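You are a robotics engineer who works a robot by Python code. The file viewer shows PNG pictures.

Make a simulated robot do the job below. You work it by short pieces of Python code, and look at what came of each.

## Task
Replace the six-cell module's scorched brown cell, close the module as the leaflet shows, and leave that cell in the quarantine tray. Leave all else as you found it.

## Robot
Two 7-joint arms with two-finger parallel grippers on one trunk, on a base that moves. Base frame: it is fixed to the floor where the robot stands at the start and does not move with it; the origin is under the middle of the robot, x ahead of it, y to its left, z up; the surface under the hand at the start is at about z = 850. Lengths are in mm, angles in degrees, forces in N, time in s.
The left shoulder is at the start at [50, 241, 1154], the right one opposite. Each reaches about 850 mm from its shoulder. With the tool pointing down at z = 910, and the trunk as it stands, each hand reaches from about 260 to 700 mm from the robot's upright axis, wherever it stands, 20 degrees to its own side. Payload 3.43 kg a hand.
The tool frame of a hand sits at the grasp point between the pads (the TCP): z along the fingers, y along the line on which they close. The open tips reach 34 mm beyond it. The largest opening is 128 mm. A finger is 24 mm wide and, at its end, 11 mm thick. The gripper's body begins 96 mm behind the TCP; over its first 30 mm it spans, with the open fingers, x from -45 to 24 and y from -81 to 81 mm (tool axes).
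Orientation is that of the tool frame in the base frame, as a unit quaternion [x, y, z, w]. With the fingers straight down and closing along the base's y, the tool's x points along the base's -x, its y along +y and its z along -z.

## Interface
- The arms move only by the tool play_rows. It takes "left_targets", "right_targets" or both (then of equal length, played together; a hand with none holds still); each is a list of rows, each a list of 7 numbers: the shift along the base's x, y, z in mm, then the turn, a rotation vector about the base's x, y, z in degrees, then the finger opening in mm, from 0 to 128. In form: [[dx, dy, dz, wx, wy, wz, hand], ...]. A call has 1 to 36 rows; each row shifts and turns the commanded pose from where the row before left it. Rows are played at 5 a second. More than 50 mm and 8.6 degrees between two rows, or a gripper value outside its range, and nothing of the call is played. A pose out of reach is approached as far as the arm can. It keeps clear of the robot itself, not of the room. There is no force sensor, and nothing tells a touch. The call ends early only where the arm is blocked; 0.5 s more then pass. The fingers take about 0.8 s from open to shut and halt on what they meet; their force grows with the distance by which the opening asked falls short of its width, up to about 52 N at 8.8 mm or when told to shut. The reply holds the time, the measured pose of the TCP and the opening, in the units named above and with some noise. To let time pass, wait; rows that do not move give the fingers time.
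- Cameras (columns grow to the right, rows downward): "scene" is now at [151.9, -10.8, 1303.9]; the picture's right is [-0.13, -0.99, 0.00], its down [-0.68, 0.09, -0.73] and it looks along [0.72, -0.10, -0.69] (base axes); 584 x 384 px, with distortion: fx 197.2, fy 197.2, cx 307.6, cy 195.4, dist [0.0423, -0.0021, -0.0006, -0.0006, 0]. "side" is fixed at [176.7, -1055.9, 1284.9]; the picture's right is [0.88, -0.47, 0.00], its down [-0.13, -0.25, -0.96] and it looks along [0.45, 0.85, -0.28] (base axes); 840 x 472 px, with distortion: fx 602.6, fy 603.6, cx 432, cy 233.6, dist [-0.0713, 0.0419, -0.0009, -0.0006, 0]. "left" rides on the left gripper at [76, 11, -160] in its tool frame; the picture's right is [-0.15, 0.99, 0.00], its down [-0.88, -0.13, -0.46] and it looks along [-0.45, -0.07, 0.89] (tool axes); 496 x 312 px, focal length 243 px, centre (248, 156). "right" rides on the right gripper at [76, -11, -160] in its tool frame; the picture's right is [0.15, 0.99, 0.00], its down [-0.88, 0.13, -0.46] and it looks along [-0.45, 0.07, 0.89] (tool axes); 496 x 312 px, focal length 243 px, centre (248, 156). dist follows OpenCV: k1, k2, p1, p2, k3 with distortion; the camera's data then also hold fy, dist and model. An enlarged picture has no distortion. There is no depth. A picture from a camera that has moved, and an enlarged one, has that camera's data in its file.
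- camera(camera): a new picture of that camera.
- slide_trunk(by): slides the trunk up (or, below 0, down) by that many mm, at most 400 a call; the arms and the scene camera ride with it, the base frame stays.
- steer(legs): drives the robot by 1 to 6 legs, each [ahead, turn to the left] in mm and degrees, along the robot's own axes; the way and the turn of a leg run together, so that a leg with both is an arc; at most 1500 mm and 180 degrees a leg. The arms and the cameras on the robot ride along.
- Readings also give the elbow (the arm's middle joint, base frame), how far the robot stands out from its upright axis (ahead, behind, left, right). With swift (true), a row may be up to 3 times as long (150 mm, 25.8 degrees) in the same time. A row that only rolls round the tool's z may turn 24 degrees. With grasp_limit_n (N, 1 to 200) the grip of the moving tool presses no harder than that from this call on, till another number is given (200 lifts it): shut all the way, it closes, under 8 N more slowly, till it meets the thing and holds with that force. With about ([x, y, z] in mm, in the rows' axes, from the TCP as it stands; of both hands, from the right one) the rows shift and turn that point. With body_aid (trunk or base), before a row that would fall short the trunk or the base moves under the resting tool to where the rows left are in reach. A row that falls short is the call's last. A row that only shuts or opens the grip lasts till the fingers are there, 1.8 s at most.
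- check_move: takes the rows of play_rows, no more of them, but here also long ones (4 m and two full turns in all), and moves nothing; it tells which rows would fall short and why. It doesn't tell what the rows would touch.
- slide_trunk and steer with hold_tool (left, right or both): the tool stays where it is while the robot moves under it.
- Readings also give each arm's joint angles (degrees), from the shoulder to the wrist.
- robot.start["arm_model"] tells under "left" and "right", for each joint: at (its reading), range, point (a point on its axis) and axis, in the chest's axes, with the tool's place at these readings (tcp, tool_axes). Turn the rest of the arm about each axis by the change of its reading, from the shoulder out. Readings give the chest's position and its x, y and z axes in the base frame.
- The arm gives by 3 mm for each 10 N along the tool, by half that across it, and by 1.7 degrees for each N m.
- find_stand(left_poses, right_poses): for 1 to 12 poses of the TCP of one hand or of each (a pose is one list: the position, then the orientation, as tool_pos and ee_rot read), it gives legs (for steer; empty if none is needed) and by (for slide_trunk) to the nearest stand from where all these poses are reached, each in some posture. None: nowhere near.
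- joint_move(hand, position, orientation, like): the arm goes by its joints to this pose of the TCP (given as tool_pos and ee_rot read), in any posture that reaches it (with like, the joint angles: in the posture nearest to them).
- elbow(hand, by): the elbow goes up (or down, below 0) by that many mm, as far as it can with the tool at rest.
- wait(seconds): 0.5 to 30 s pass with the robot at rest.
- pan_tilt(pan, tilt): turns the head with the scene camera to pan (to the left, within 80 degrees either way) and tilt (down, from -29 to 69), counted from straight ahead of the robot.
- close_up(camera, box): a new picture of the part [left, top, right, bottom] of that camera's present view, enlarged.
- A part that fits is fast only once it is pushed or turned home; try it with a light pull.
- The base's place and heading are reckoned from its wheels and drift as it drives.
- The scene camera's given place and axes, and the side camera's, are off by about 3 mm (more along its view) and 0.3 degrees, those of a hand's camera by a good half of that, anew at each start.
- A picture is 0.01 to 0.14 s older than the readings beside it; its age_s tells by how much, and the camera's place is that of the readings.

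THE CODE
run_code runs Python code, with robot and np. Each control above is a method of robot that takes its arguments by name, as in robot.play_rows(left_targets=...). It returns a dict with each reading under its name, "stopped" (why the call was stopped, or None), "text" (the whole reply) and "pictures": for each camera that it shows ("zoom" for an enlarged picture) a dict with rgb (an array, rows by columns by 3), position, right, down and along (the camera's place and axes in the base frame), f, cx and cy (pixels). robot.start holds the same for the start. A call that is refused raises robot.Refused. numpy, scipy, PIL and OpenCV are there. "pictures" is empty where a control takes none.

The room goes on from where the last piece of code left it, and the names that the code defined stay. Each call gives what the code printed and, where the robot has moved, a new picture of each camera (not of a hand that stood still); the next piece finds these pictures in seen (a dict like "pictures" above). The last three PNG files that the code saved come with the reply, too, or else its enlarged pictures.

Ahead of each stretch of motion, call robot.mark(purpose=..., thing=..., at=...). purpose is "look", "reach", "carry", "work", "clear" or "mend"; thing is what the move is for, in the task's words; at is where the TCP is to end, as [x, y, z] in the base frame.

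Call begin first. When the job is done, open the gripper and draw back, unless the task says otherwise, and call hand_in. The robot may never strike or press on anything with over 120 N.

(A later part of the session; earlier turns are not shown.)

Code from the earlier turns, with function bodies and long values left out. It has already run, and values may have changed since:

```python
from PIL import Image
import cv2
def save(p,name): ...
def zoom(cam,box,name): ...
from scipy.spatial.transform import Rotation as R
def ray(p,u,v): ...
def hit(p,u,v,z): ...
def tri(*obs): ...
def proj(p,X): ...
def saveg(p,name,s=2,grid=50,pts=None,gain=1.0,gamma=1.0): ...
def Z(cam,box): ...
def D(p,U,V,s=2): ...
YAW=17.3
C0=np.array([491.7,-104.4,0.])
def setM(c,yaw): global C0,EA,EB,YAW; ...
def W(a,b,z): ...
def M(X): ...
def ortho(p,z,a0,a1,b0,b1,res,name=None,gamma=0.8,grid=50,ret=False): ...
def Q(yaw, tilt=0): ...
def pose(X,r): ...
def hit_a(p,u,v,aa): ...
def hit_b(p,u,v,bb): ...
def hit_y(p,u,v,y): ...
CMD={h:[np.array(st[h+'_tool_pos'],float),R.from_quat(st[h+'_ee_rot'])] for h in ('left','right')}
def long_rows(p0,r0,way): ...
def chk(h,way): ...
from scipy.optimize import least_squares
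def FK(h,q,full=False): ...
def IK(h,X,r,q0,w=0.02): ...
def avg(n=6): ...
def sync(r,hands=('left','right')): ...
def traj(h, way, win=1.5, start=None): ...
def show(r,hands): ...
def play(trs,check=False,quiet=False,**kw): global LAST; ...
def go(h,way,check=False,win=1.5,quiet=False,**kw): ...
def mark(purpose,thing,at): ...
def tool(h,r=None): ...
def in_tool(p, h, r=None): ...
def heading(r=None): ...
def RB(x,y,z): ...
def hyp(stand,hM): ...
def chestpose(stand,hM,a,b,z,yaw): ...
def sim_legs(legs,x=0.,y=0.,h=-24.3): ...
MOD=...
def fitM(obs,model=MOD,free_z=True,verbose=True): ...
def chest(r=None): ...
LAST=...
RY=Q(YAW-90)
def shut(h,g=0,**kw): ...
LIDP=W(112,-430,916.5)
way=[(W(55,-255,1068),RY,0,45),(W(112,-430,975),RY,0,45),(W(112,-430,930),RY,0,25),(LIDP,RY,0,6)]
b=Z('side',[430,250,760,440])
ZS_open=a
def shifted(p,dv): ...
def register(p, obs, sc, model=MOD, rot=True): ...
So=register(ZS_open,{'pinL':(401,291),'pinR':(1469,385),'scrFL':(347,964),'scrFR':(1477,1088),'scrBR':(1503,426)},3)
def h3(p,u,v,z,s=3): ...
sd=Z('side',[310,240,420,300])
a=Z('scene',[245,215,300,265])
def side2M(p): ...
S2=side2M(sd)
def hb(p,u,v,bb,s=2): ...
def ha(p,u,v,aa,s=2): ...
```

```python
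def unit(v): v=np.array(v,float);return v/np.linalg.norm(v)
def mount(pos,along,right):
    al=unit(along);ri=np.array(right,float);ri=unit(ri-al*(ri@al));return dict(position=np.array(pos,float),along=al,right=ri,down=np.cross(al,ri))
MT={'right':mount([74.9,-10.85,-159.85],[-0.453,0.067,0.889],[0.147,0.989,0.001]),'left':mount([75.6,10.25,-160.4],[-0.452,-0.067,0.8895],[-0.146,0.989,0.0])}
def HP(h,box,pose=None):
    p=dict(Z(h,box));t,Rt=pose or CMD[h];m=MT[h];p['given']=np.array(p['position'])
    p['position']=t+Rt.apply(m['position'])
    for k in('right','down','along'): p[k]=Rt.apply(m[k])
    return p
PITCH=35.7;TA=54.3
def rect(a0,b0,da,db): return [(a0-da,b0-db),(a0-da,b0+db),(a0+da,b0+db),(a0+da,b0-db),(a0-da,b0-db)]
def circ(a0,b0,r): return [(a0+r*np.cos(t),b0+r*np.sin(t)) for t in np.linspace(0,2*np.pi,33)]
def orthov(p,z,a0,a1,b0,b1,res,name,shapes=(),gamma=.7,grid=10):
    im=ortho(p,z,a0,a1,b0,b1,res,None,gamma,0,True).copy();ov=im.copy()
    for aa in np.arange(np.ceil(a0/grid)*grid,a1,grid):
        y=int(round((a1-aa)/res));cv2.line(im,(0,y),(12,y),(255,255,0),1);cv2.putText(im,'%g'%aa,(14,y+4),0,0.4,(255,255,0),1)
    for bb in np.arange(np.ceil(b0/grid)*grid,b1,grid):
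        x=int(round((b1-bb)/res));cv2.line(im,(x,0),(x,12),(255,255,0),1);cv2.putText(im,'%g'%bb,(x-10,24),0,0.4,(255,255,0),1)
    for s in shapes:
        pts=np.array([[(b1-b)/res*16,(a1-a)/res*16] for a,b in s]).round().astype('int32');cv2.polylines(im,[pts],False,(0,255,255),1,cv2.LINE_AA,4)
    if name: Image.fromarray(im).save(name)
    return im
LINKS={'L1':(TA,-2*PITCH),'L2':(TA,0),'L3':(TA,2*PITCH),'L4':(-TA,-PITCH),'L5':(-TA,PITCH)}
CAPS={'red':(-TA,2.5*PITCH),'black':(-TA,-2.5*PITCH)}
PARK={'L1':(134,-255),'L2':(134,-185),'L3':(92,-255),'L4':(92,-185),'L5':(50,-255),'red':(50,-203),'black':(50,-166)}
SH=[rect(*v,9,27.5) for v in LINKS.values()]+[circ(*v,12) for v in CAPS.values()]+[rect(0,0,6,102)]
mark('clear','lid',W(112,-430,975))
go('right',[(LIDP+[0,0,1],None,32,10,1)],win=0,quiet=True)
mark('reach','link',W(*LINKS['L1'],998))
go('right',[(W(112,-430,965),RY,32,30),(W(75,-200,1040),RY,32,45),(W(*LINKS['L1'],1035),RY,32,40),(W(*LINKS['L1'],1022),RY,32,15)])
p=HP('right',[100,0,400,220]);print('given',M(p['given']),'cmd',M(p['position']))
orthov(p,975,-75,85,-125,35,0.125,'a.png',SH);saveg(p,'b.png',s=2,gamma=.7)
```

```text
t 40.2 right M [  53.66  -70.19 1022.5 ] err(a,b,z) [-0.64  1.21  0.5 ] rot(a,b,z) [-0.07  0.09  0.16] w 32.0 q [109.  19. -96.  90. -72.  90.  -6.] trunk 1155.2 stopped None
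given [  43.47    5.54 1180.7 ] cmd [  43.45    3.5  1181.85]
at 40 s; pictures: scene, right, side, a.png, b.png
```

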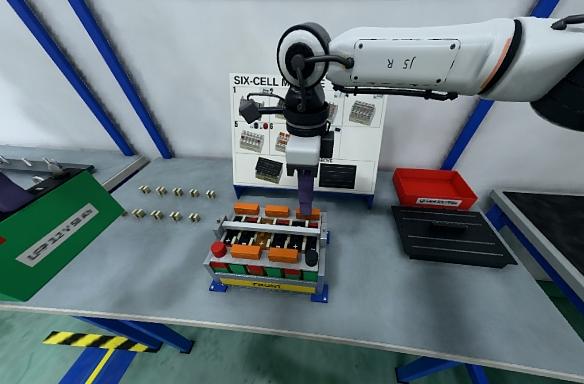

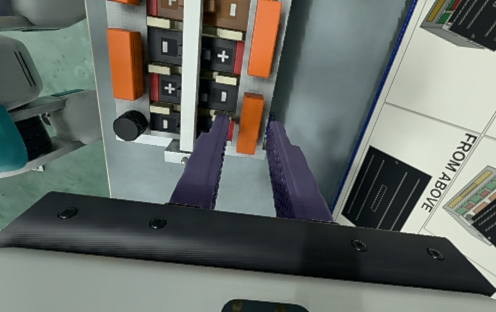

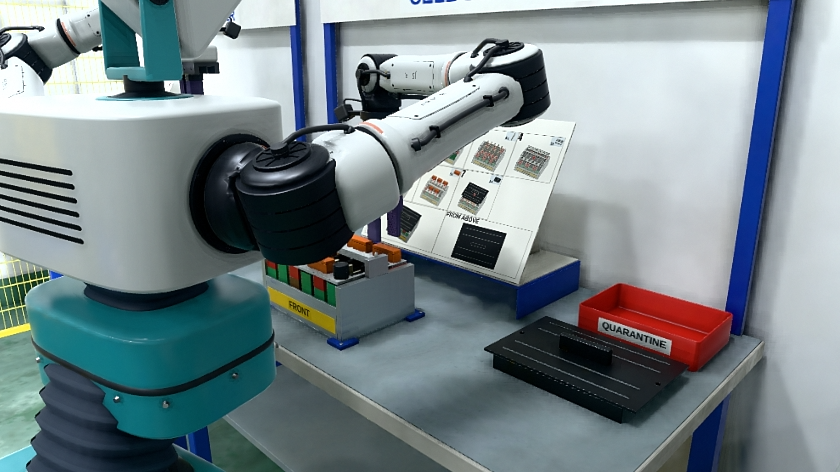

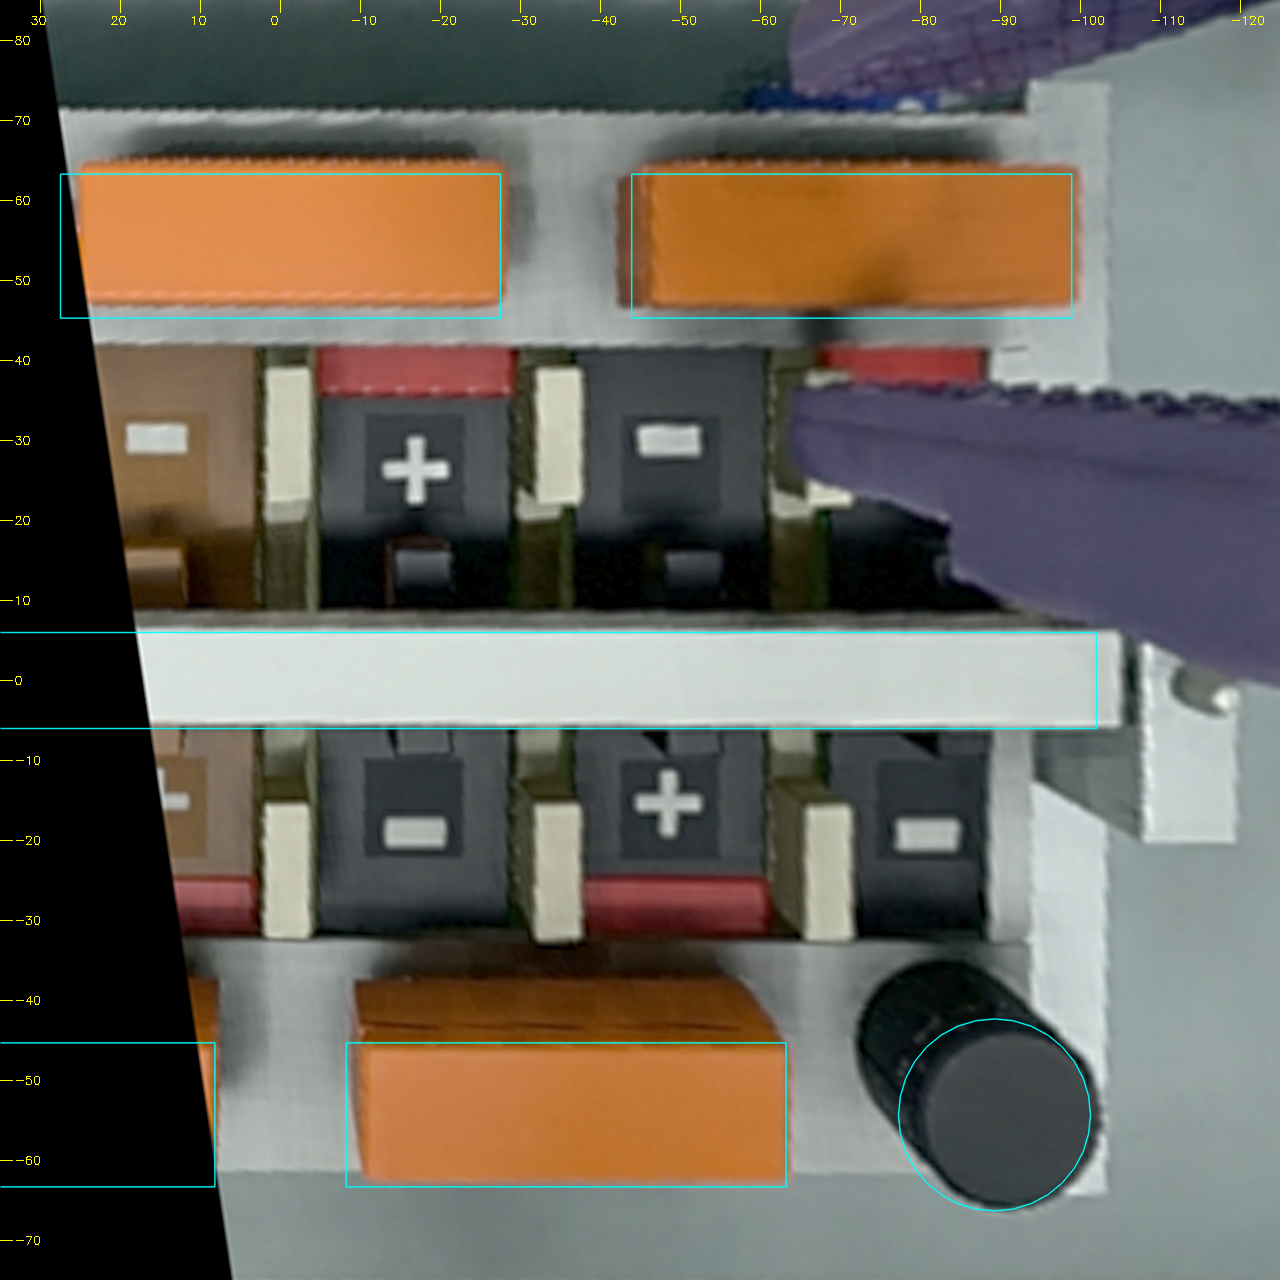

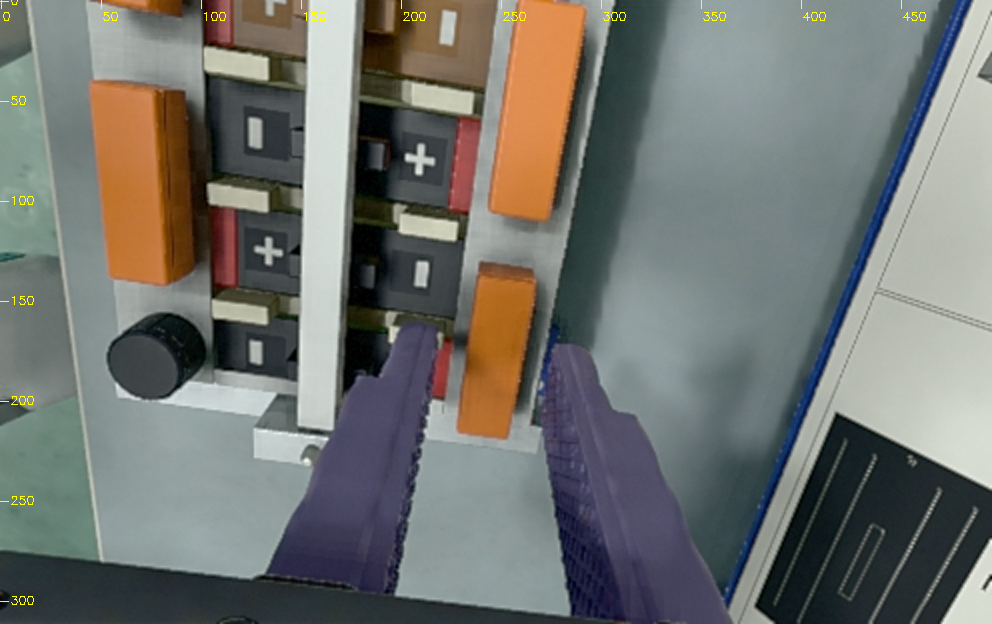

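```python
TA=55.0
LINKS={'L1':(TA,-2*PITCH),'L2':(TA,0),'L3':(TA,2*PITCH),'L4':(-TA,-PITCH),'L5':(-TA,PITCH)}
CAPS={'red':(-TA,2.5*PITCH),'black':(-TA,-2.5*PITCH)}
SEAT={**LINKS,**CAPS}
SH=[rect(*v,9,27) for v in LINKS.values()]+[circ(*v,12) for v in CAPS.values()]+[rect(0,0,6,102)]
ZG=998.0
LOG={}
k='L1'
go('right',[(W(*SEAT[k],ZG),RY,30,10)],win=1)
shut('right')
p=HP('right',[100,0,400,220]);LOG[k,'grip']=(p,LAST);orthov(p,975,-75,85,-125,35,0.16,'a.png',SH)
s=Z('scene',[275,190,335,235]);saveg(s,'b.png',gamma=.7)
mark('carry','link',W(*PARK[k],895))
go('right',[(W(*SEAT[k],ZG+14),RY,0,5),(W(*SEAT[k],1040),RY,0,18)],win=1)
s=Z('scene',[265,175,345,240]);saveg(s,'c.png',gamma=.7)
```

```text
t 41.8 right M [ 54.46 -72.09 998.1 ] err(a,b,z) [-0.54 -0.69  0.1 ] rot(a,b,z) [-0.21  0.28  0.16] w 30.3 q [107.  19. -98.  90. -74.  88.  -6.] trunk 1155.2 stopped None
t 42.6 right M [ 54.14 -71.06 999.3 ] err(a,b,z) [-0.86  0.34  1.3 ] rot(a,b,z) [-0.11  0.34  0.23] w 17.2 q [107.  19. -98.  90. -74.  88.  -6.] trunk 1155.2 stopped None
t 44.1 right M [  55.89  -68.97 1039.4 ] err(a,b,z) [ 0.89  2.43 -0.6 ] rot(a,b,z) [-0.14  0.18  0.23] w 17.3 q [110.  18. -95.  88. -71.  92.  -8.] trunk 1155.2 stopped None
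at 44 s; pictures: scene, right, side, a.png, b.png, c.png
```

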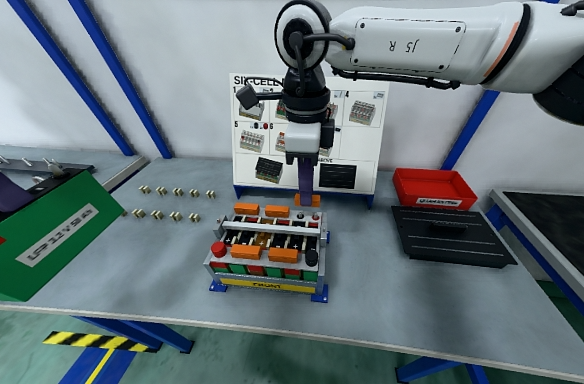

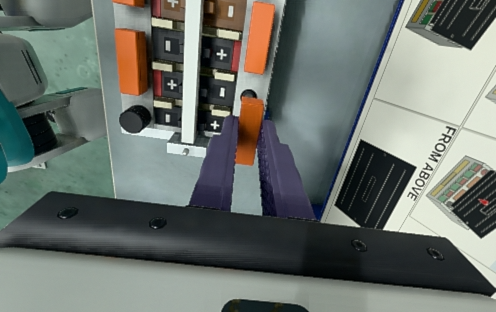

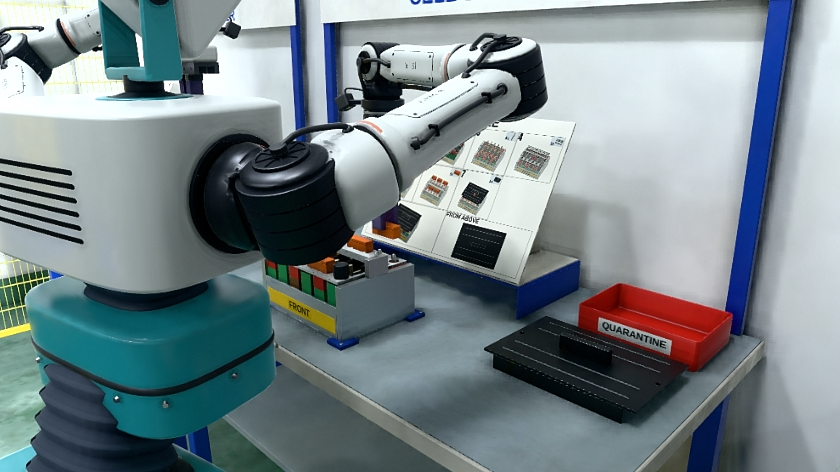

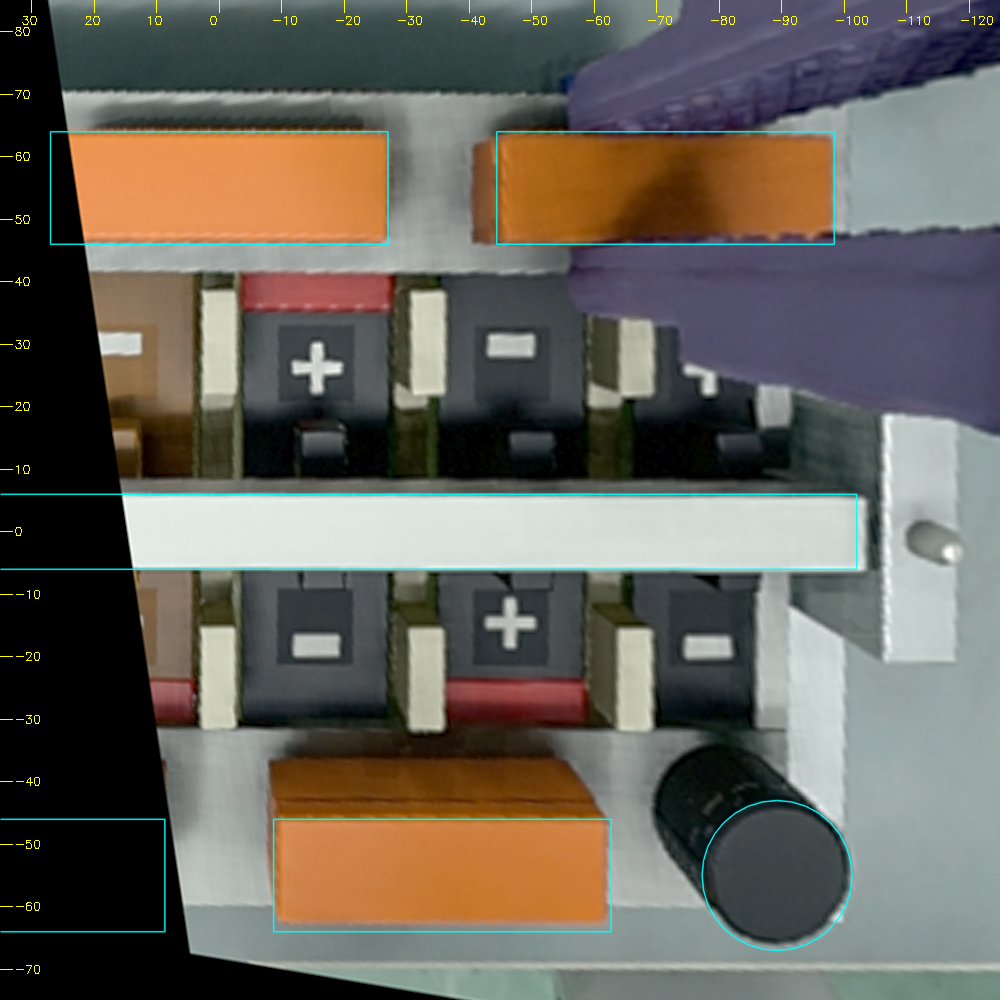

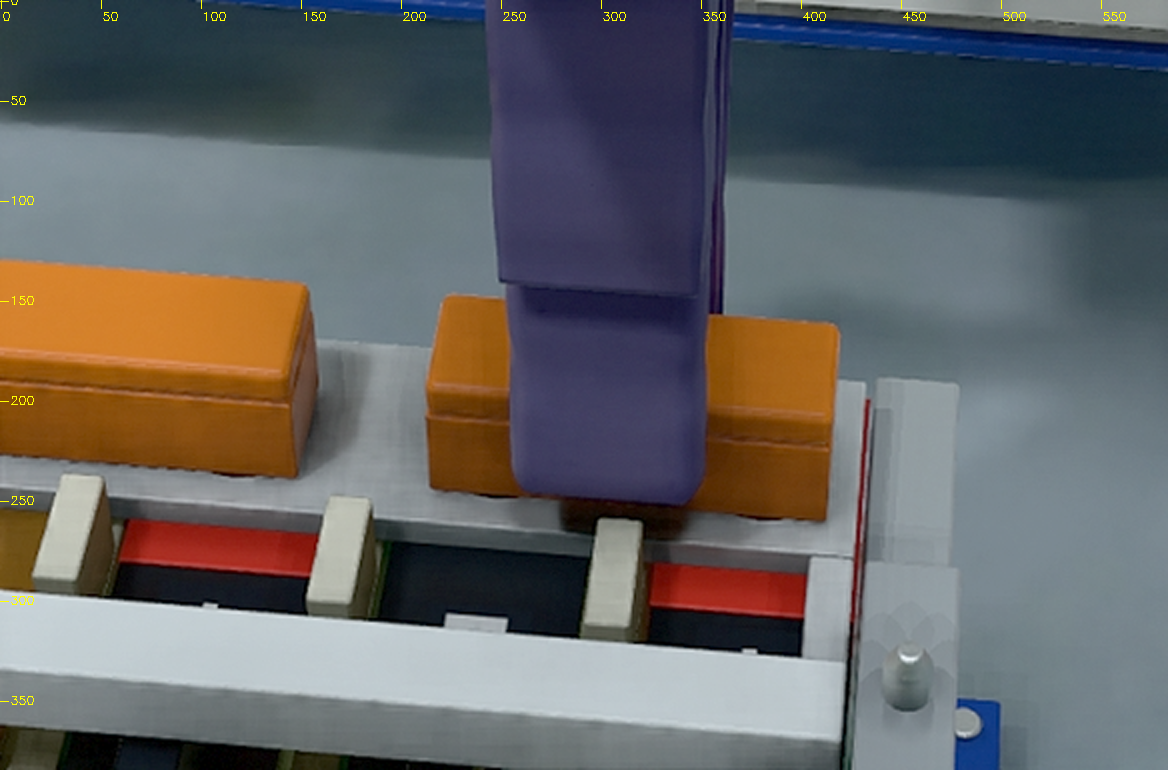

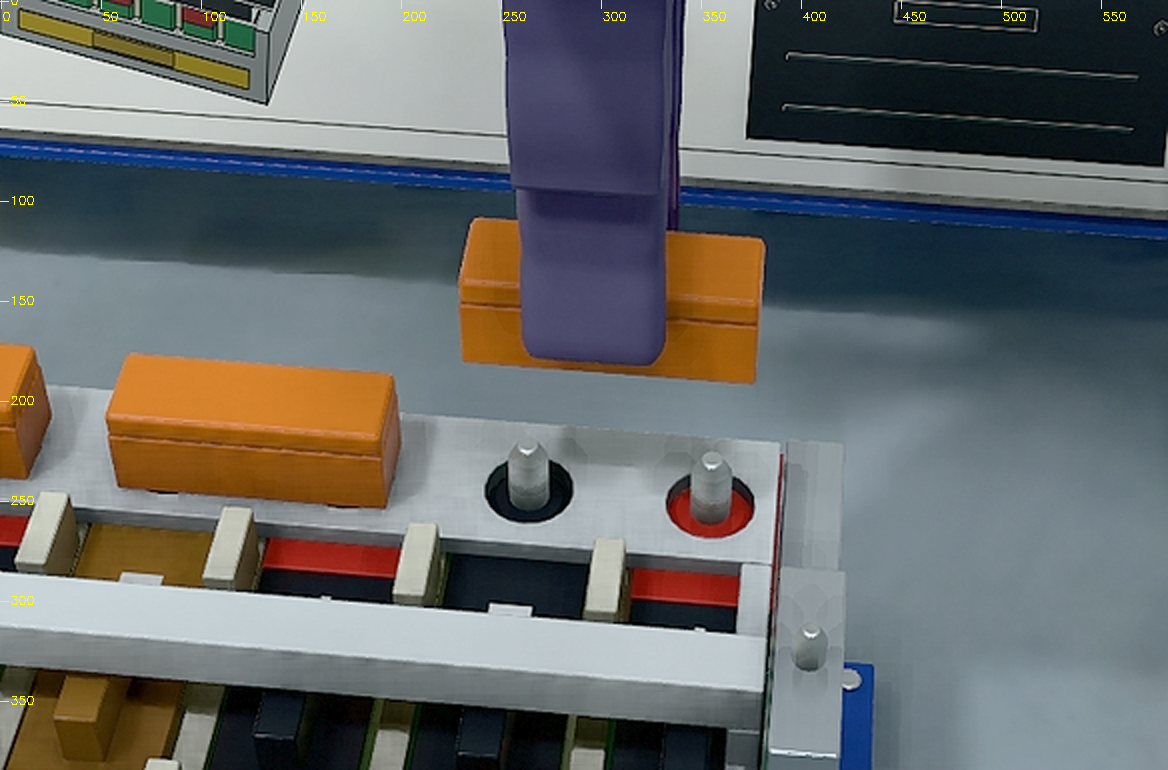

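```python
ZP=894.0
def to_park(k,from_pull=False):
    pa,pb=PARK[k];sa,sb=SEAT[k]
    way=[]
    if from_pull: way=[(W(sa,sb,ZG+14),RY,0,5),(W(sa,sb,1040),RY,0,20)]
    t=(-150-sb)/(pb-sb)
    way+=[(W(sa+(pa-sa)*t,-150,1046),RY,0,45),(W(pa,pb,965),RY,0,45),(W(pa,pb,906),RY,0,28),(W(pa,pb,ZP),RY,0,7)]
    mark('carry','link' if k in LINKS else k+' terminal cap',W(pa,pb,ZP))
    return go('right',way,win=1.3)
to_park('L1')
s=Z('side',[430,265,560,365]);saveg(s,'b.png',gamma=.8)
```

```text
t 46.5 right M [ 132.34 -253.86  896.3 ] err(a,b,z) [-1.66  1.14  2.3 ] rot(a,b,z) [-0.14  0.18  0.16] w 17.3 q [  98.   46. -105.   95.  -85.   81.  -28.] trunk 1156.3 stopped None
at 47 s; pictures: scene, right, side, b.png
```

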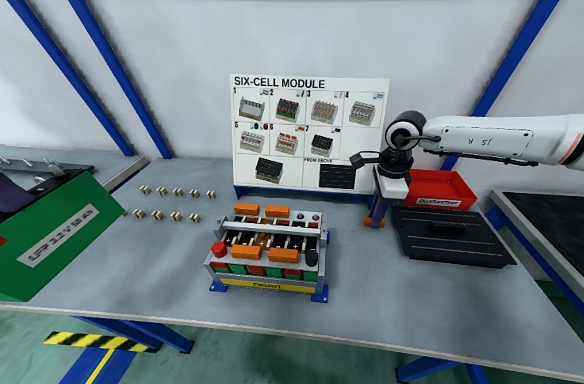

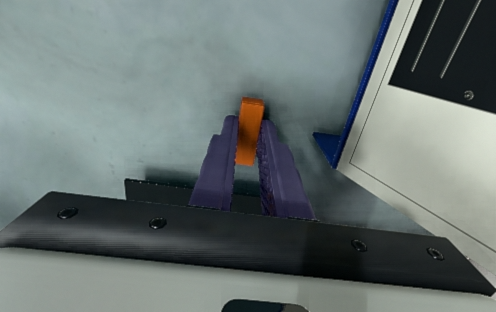

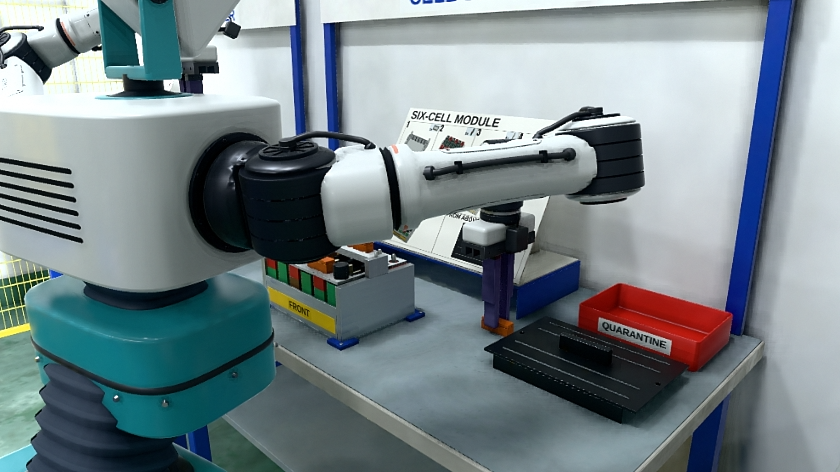

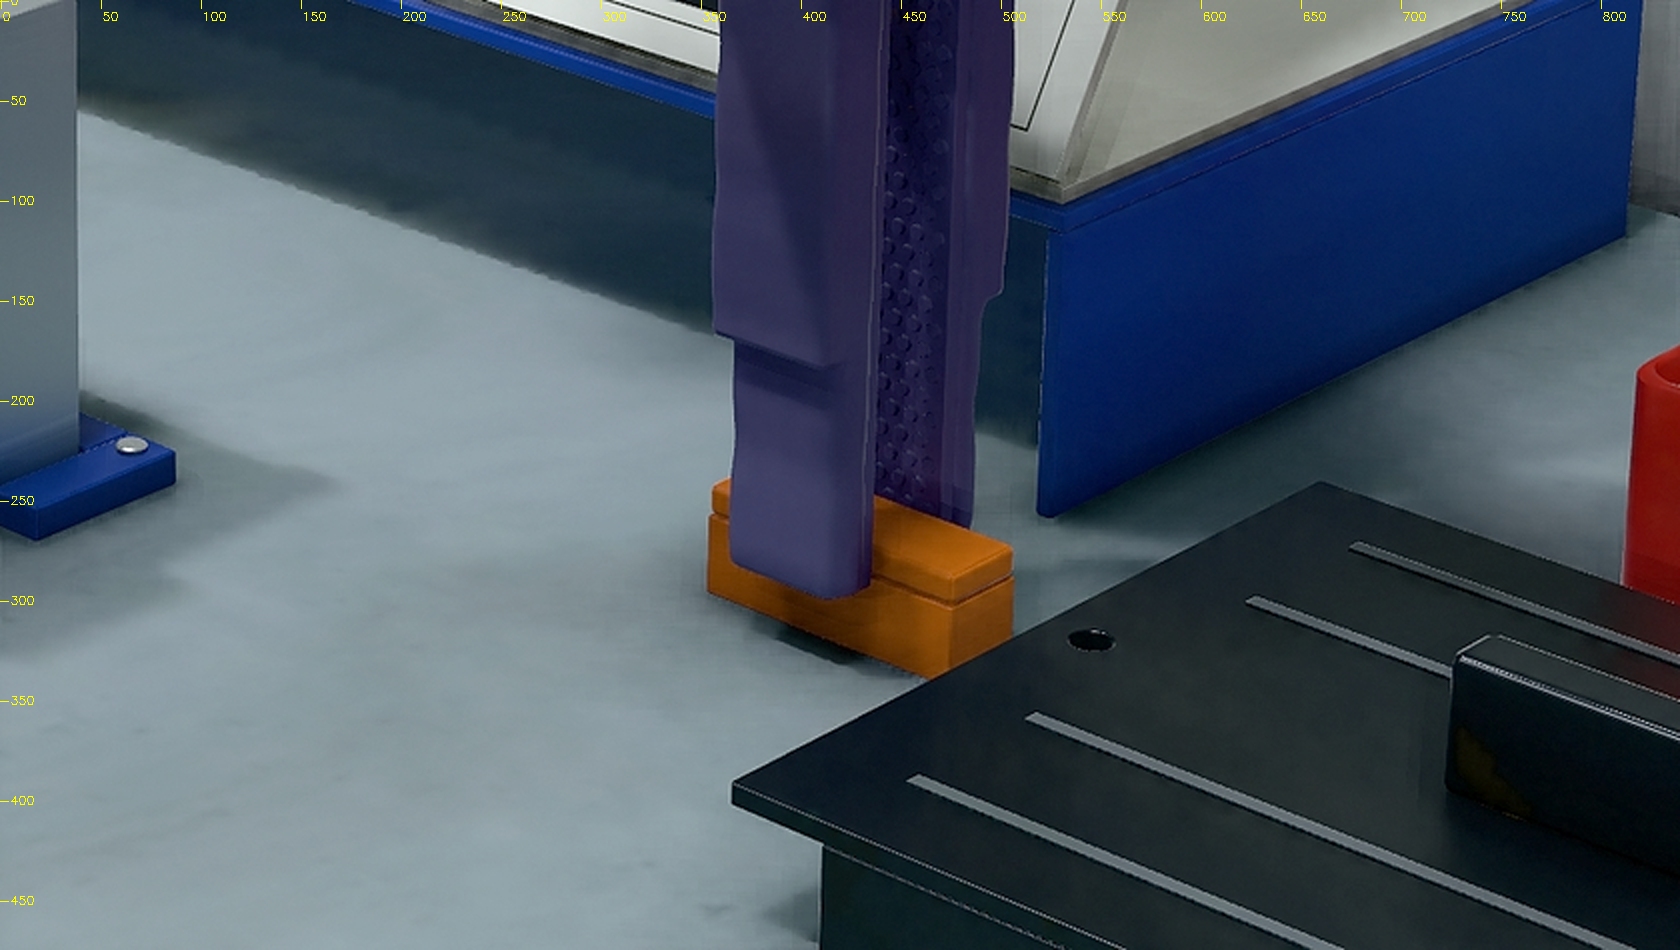

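```python
S3=side2M(s)
print('link bottom L',ha(S3,709,592,124.5),'link top R',ha(S3,953,570,124.5),'fingertip',ha(S3,830,598,114))
print('at table z850',M(hit(*D(S3,709,592),850)),'clamp',hb(S3,175,483,-130.5),hb(S3,37,540,-130.5),'lid corner',M(hit(*D(S3,732,784),876.4)),M(hit(*D(S3,1320,482),876.4)))
sc=Z('scene',[345,190,415,245]);saveg(sc,'a.png',gamma=.8)
```

```text
link bottom L [ 124.5  -225.77  851.69] link top R [ 124.5  -279.14  873.54] fingertip [ 114.   -261.26  865.91]
at table z850 [ 127.26 -223.47  850.  ] clamp [  85.82 -130.5   854.72] [  51.18 -130.5   854.65] lid corner [  34.   -306.63  876.4 ] [ 193.03 -305.95  876.4 ]
at 47 s; pictures: a.png
```

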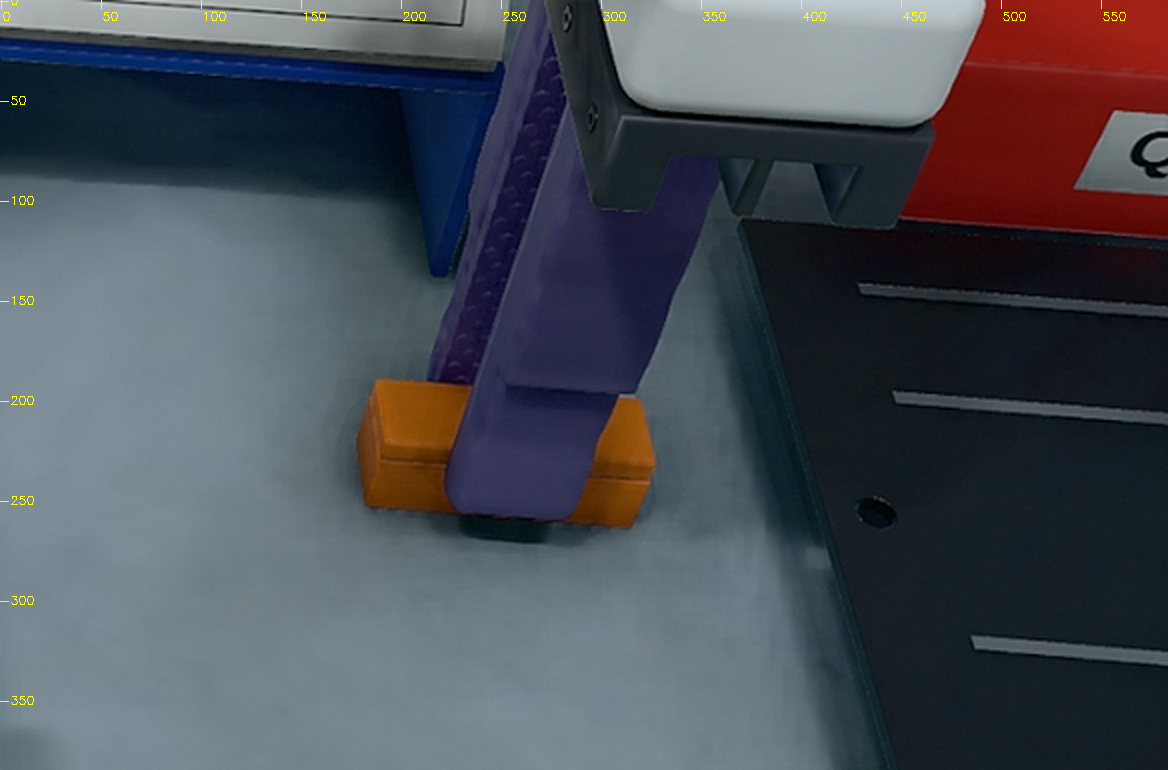

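```python
def release(h,g,thing,at,dz=0.0):
    mark('clear',thing,at)
    return go(h,[(CMD[h][0]+[0,0,dz],None,g,10,1)],win=0,quiet=True)
def nm(k): return 'link' if k in LINKS else k+' terminal cap'
def fetch_from_module(k,op=30,zg=None):
    zg=zg or ZG
    ca,cb,cz=M(CMD['right'][0]);sa,sb=SEAT[k];t=(-150-cb)/(sb-cb)
    mark('reach',nm(k),W(sa,sb,zg))
    way=[(W(ca,cb,940),RY,None,30),(W(ca+(sa-ca)*t,-150,1036),RY,op,45),(W(sa,sb,1034),RY,op,45),(W(sa,sb,1014),RY,op,16),(W(sa,sb,zg),RY,op,9)]
    go('right',way,win=1.3,quiet=True)
    r=shut('right')
    p=HP('right',[100,0,400,220]);LOG[k,'grip']=(p,r);return r
def ovw(k,p,name=None,z=975,res=0.16):
    sa,sb=SEAT[k];return orthov(p,z,sa-30,sa+30,sb-50,sb+50,res,name,SH)
ims=[]
prev='L1'
for k in ('L2','L3'):
    release('right',30,nm(prev),W(*PARK[prev],940),0.7)
    r=fetch_from_module(k)
    ims.append(ovw(k,LOG[k,'grip'][0]))
    assert 15<r['right_width']<20
    r=to_park(k,True);assert 15<r['right_width']<20
    prev=k
Image.fromarray(np.hstack(ims)).save('a.png')
sc=Z('scene',[195,180,425,305]);saveg(sc,'b.png',gamma=.8)
```

```text
t 51.2 right M [ 54.62   0.92 997.6 ] err(a,b,z) [-0.38  0.92 -0.4 ] rot(a,b,z) [0.02 0.16 0.07] w 17.3 q [106.   6. -98.  76. -73.  88.  -7.] trunk 1154.9 stopped None
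t 54.4 right M [ 134.98 -183.04  896.6 ] err(a,b,z) [0.98 1.96 2.6 ] rot(a,b,z) [-0.05 -0.32  0.07] w 17.3 q [  96.   35. -103.   89.  -85.   80.  -23.] trunk 1156.5 stopped None
t 59.1 right M [ 55.24  71.6  998.2 ] err(a,b,z) [0.24 0.2  0.2 ] rot(a,b,z) [-0.14  0.18  0.07] w 17.0 q [104. -10. -97.  56. -73.  90. -12.] trunk 1155.1 stopped None
t 62.9 right M [  91.76 -254.36  896.4 ] err(a,b,z) [-0.24  0.64  2.4 ] rot(a,b,z) [-0.09 -0.07  0.07] w 17.0 q [  98.   50. -104.  106.  -87.   81.  -21.] trunk 1153.5 stopped None
at 63 s; pictures: scene, right, side, a.png, b.png
```

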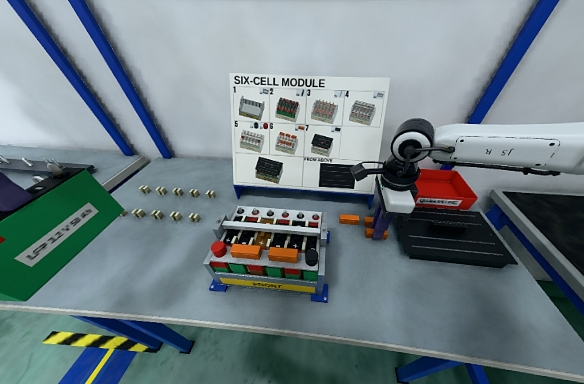

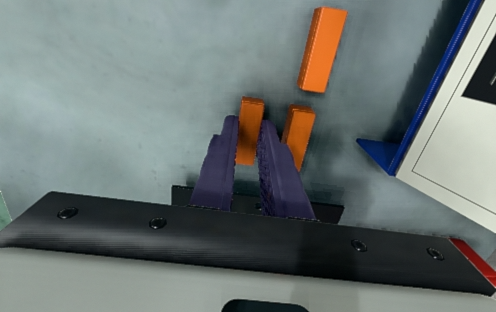

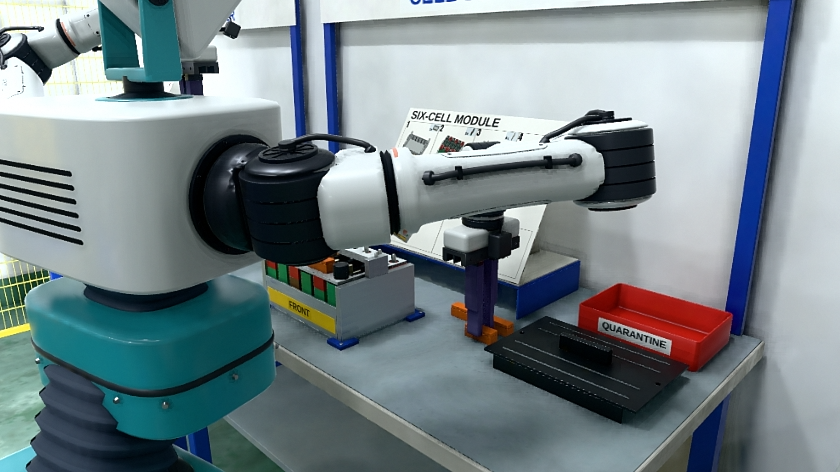

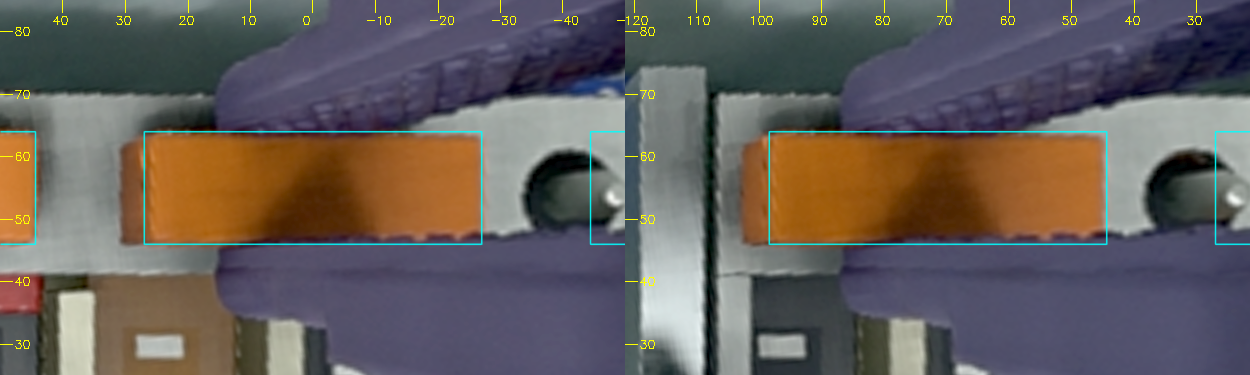

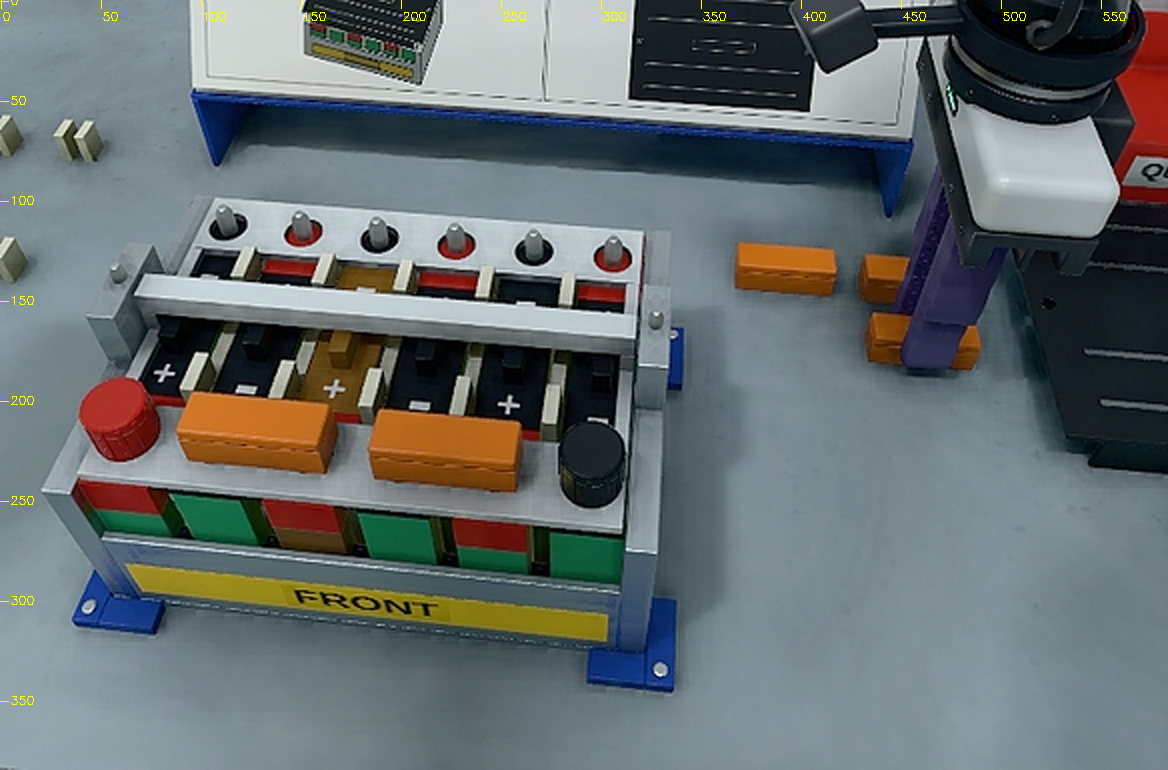

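```python
ZP=895.3
ims=[]
for k in ('L4','L5'):
    release('right',30,nm(prev),W(*PARK[prev],940),0.7)
    r=fetch_from_module(k)
    ims.append(ovw(k,LOG[k,'grip'][0]))
    assert 15<r['right_width']<20
    r=to_park(k,True);assert 15<r['right_width']<20
    prev=k
Image.fromarray(np.hstack(ims)).save('a.png')
sc=Z('scene',[195,180,425,305]);saveg(sc,'b.png',gamma=.8)
print(chk('right',[(W(50,-255,1036),RY,36),(W(-55,89.3,1036),RY,36),(W(-55,89.3,996),RY,36),(W(-55,89.3,1046),RY,36)]))
print(M(LAST['left_tool_pos']),LAST['left_width'])
lp=HP('left',[185,25,315,215]);saveg(lp,'c.png',s=2,gamma=.6)
```

```text
t 67.4 right M [-55.51 -35.56 997.7 ] err(a,b,z) [-0.51  0.14 -0.3 ] rot(a,b,z) [-0.14  0.18  0.07] w 17.5 q [110.  12. -96. 104. -71.  84.  14.] trunk 1156.3 stopped None
t 70.9 right M [  94.18 -186.08  897.  ] err(a,b,z) [ 2.18 -1.08  1.7 ] rot(a,b,z) [-0.23  0.11  0.07] w 17.5 q [  97.   38. -104.  100.  -86.   80.  -16.] trunk 1156.6 stopped None
t 75.6 right M [-56.46  35.07 999.2 ] err(a,b,z) [-1.46 -0.63  1.2 ] rot(a,b,z) [-0.14  0.18  0.07] w 17.0 q [108.  -1. -95.  88. -71.  85.  11.] trunk 1156.2 stopped None
t 79.3 right M [  51.28 -255.2   897.  ] err(a,b,z) [ 1.28 -0.2   1.7 ] rot(a,b,z) [-0.16  0.02  0.07] w 17.0 q [  98.   53. -104.  115.  -89.   81.  -15.] trunk 1152.9 stopped None
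every row is in reach
[-113.92  253.06 1160.  ] 7.4
at 79 s; pictures: scene, right, side, a.png, b.png, c.png
```

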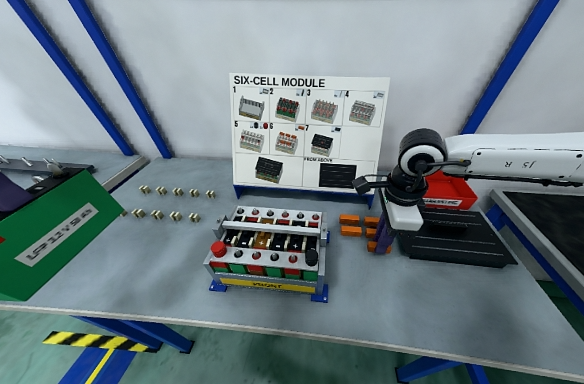

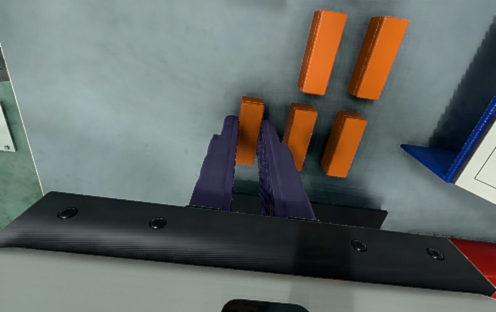

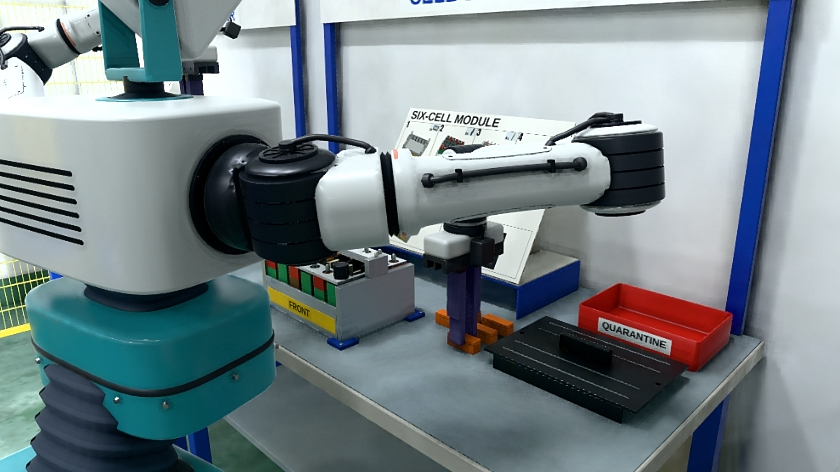

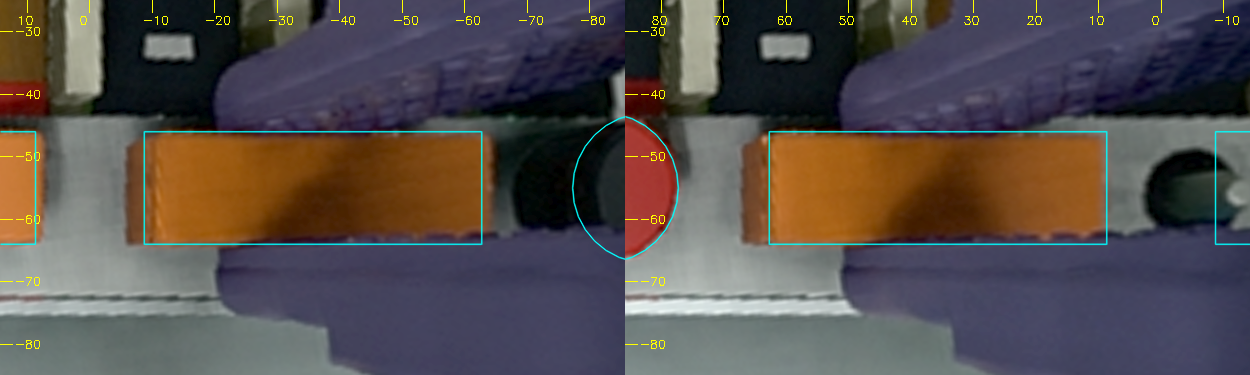

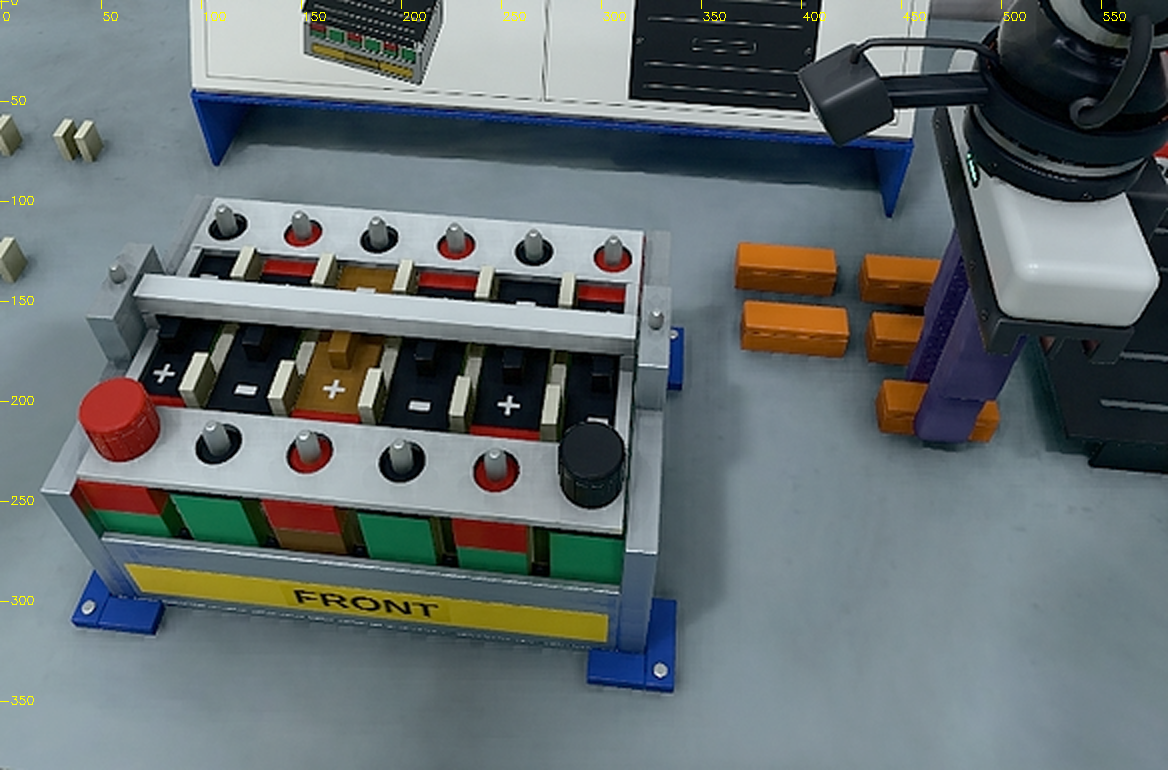

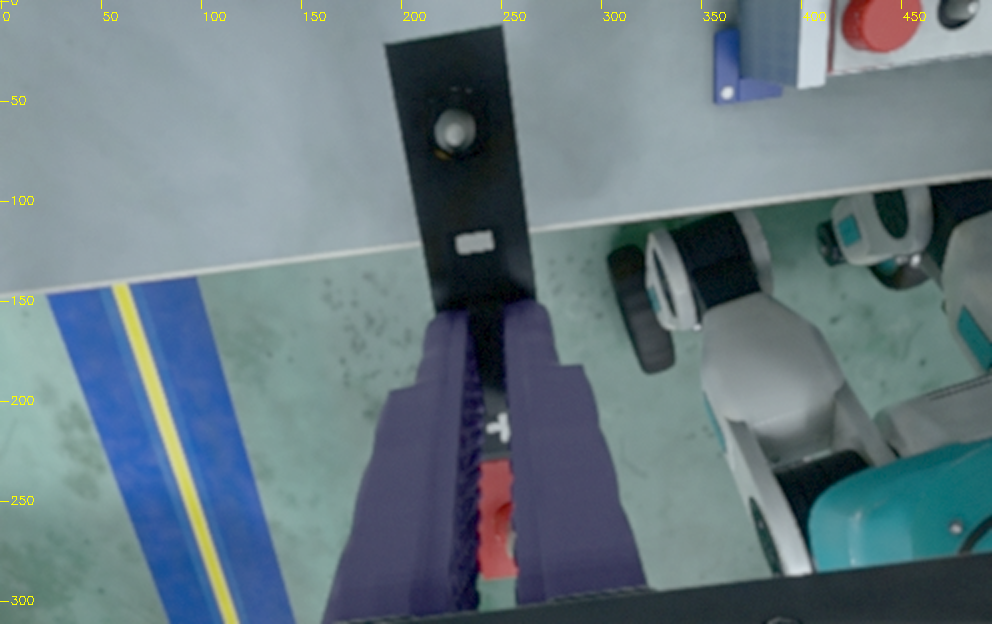

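```python
PARK['red']=(45,-203);PARK['black']=(45,-166)
ims=[]
for k in ('red','black'):
    release('right',30 if prev in LINKS else 36,nm(prev),W(*PARK[prev],940),0.7)
    r=fetch_from_module(k,36)
    ims.append(ovw(k,LOG[k,'grip'][0]))
    assert 20<r['right_width']<27
    r=to_park(k,True);assert 20<r['right_width']<27
    prev=k
Image.fromarray(np.hstack(ims)).save('a.png')
sc=Z('scene',[195,180,425,305]);saveg(sc,'b.png',gamma=.8)
ZS_plate=Z('scene',[195,190,335,305]);saveg(ZS_plate,'c.png',gamma=.7,s=3)
```

```text
t 84.3 right M [-55.38  89.57 996.8 ] err(a,b,z) [-0.38  0.32 -1.2 ] rot(a,b,z) [-0.16  0.02  0.16] w 22.4 q [107. -11. -94.  74. -72.  87.   8.] trunk 1155.8 stopped None
t 88.0 right M [  45.29 -203.52  894.  ] err(a,b,z) [ 0.29 -0.52 -1.3 ] rot(a,b,z) [-0.16  0.02  0.07] w 0.2 q [  97.   43. -103.  112.  -89.   80.   -8.] trunk 1156.5 stopped None
Traceback (most recent call last):
  File "code50", line 9, in <module>
    r=to_park(k,True);assert 20<r['right_width']<27
                             ^^^^^^^^^^^^^^^^^^^^^^
AssertionError
at 88 s; pictures: scene, right, side, 175_zoom.png
```

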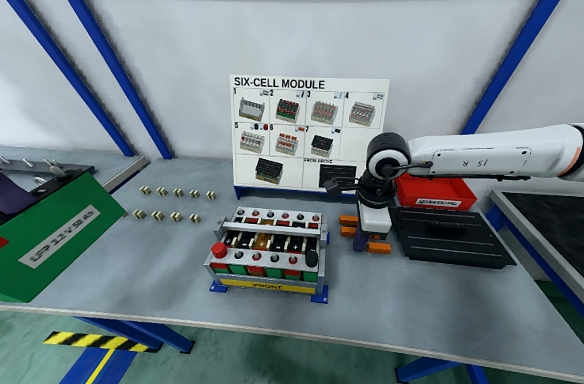

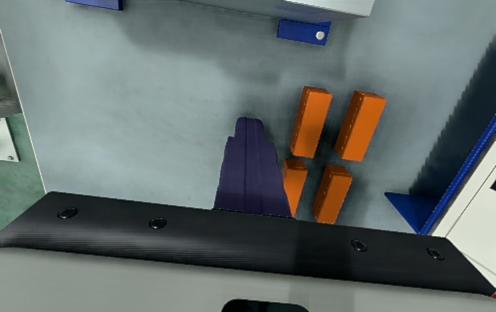

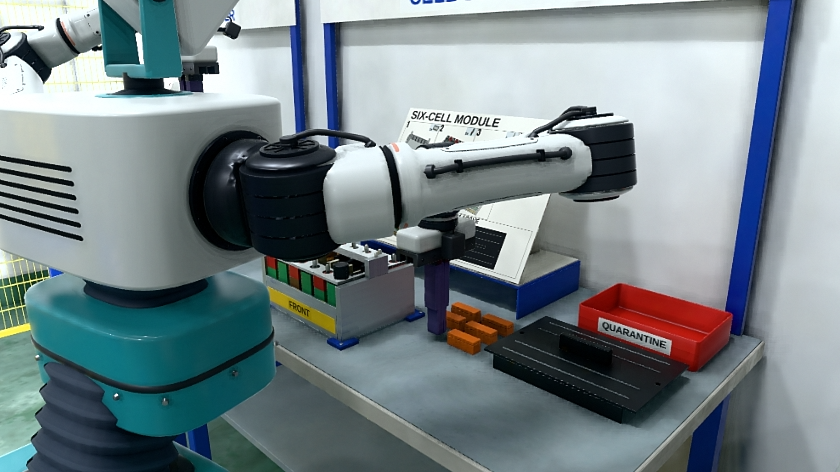

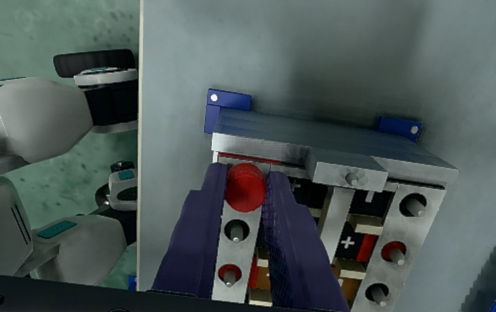

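```python
print(LAST['text'])
a=Z('scene',[234,122,274,152]);saveg(a,'a.png',gamma=1,s=2,grid=0)
b=Z('scene',[200,230,250,270]);saveg(b,'b.png',gamma=.7,s=2)
ZS_plate=Z('scene',[195,190,335,305]);saveg(ZS_plate,'c.png',gamma=.7,s=3)
```

```text
clock: 88.0
left_tool_pos: [321.1, 100.3, 1159.5]
left_ee_rot: [0.988, 0.154, 0.001, 0.001]
left_width: 7.4
left_joint angles: [136.6, 60.6, -102.2, 105.1, -59.7, 111.3, 35.9]
left_elbow: [52.0, 169.0, 1278.1]
right_tool_pos: [602.0, -293.1, 894.0]
right_ee_rot: [0.599, 0.801, -0.001, 0.001]
right_width: 0.2
right_joint angles: [96.7, 43.4, -103.2, 112.5, -88.8, 80.3, -8.1]
right_elbow: [622.9, -590.0, 1178.7]
right joints allow a turn about the tool's z of: [180.0, -160.0]
trunk travel left (down, up): [-326.0, 75.0]
robot x, y, heading: [154.0, -354.9, 29.7]
stands out: [484.0, 280.0, 568.0, 504.0]
chest position: [155.9, -350.2, 1156.5]
chest axes: [[0.8676, 0.4973, -0.0006], [-0.4973, 0.8676, -0.0003], [0.0004, 0.0006, 1.0]]
head pan, tilt: [-7.5, 43.3]
at 88 s; pictures: a.png, b.png, c.png
```

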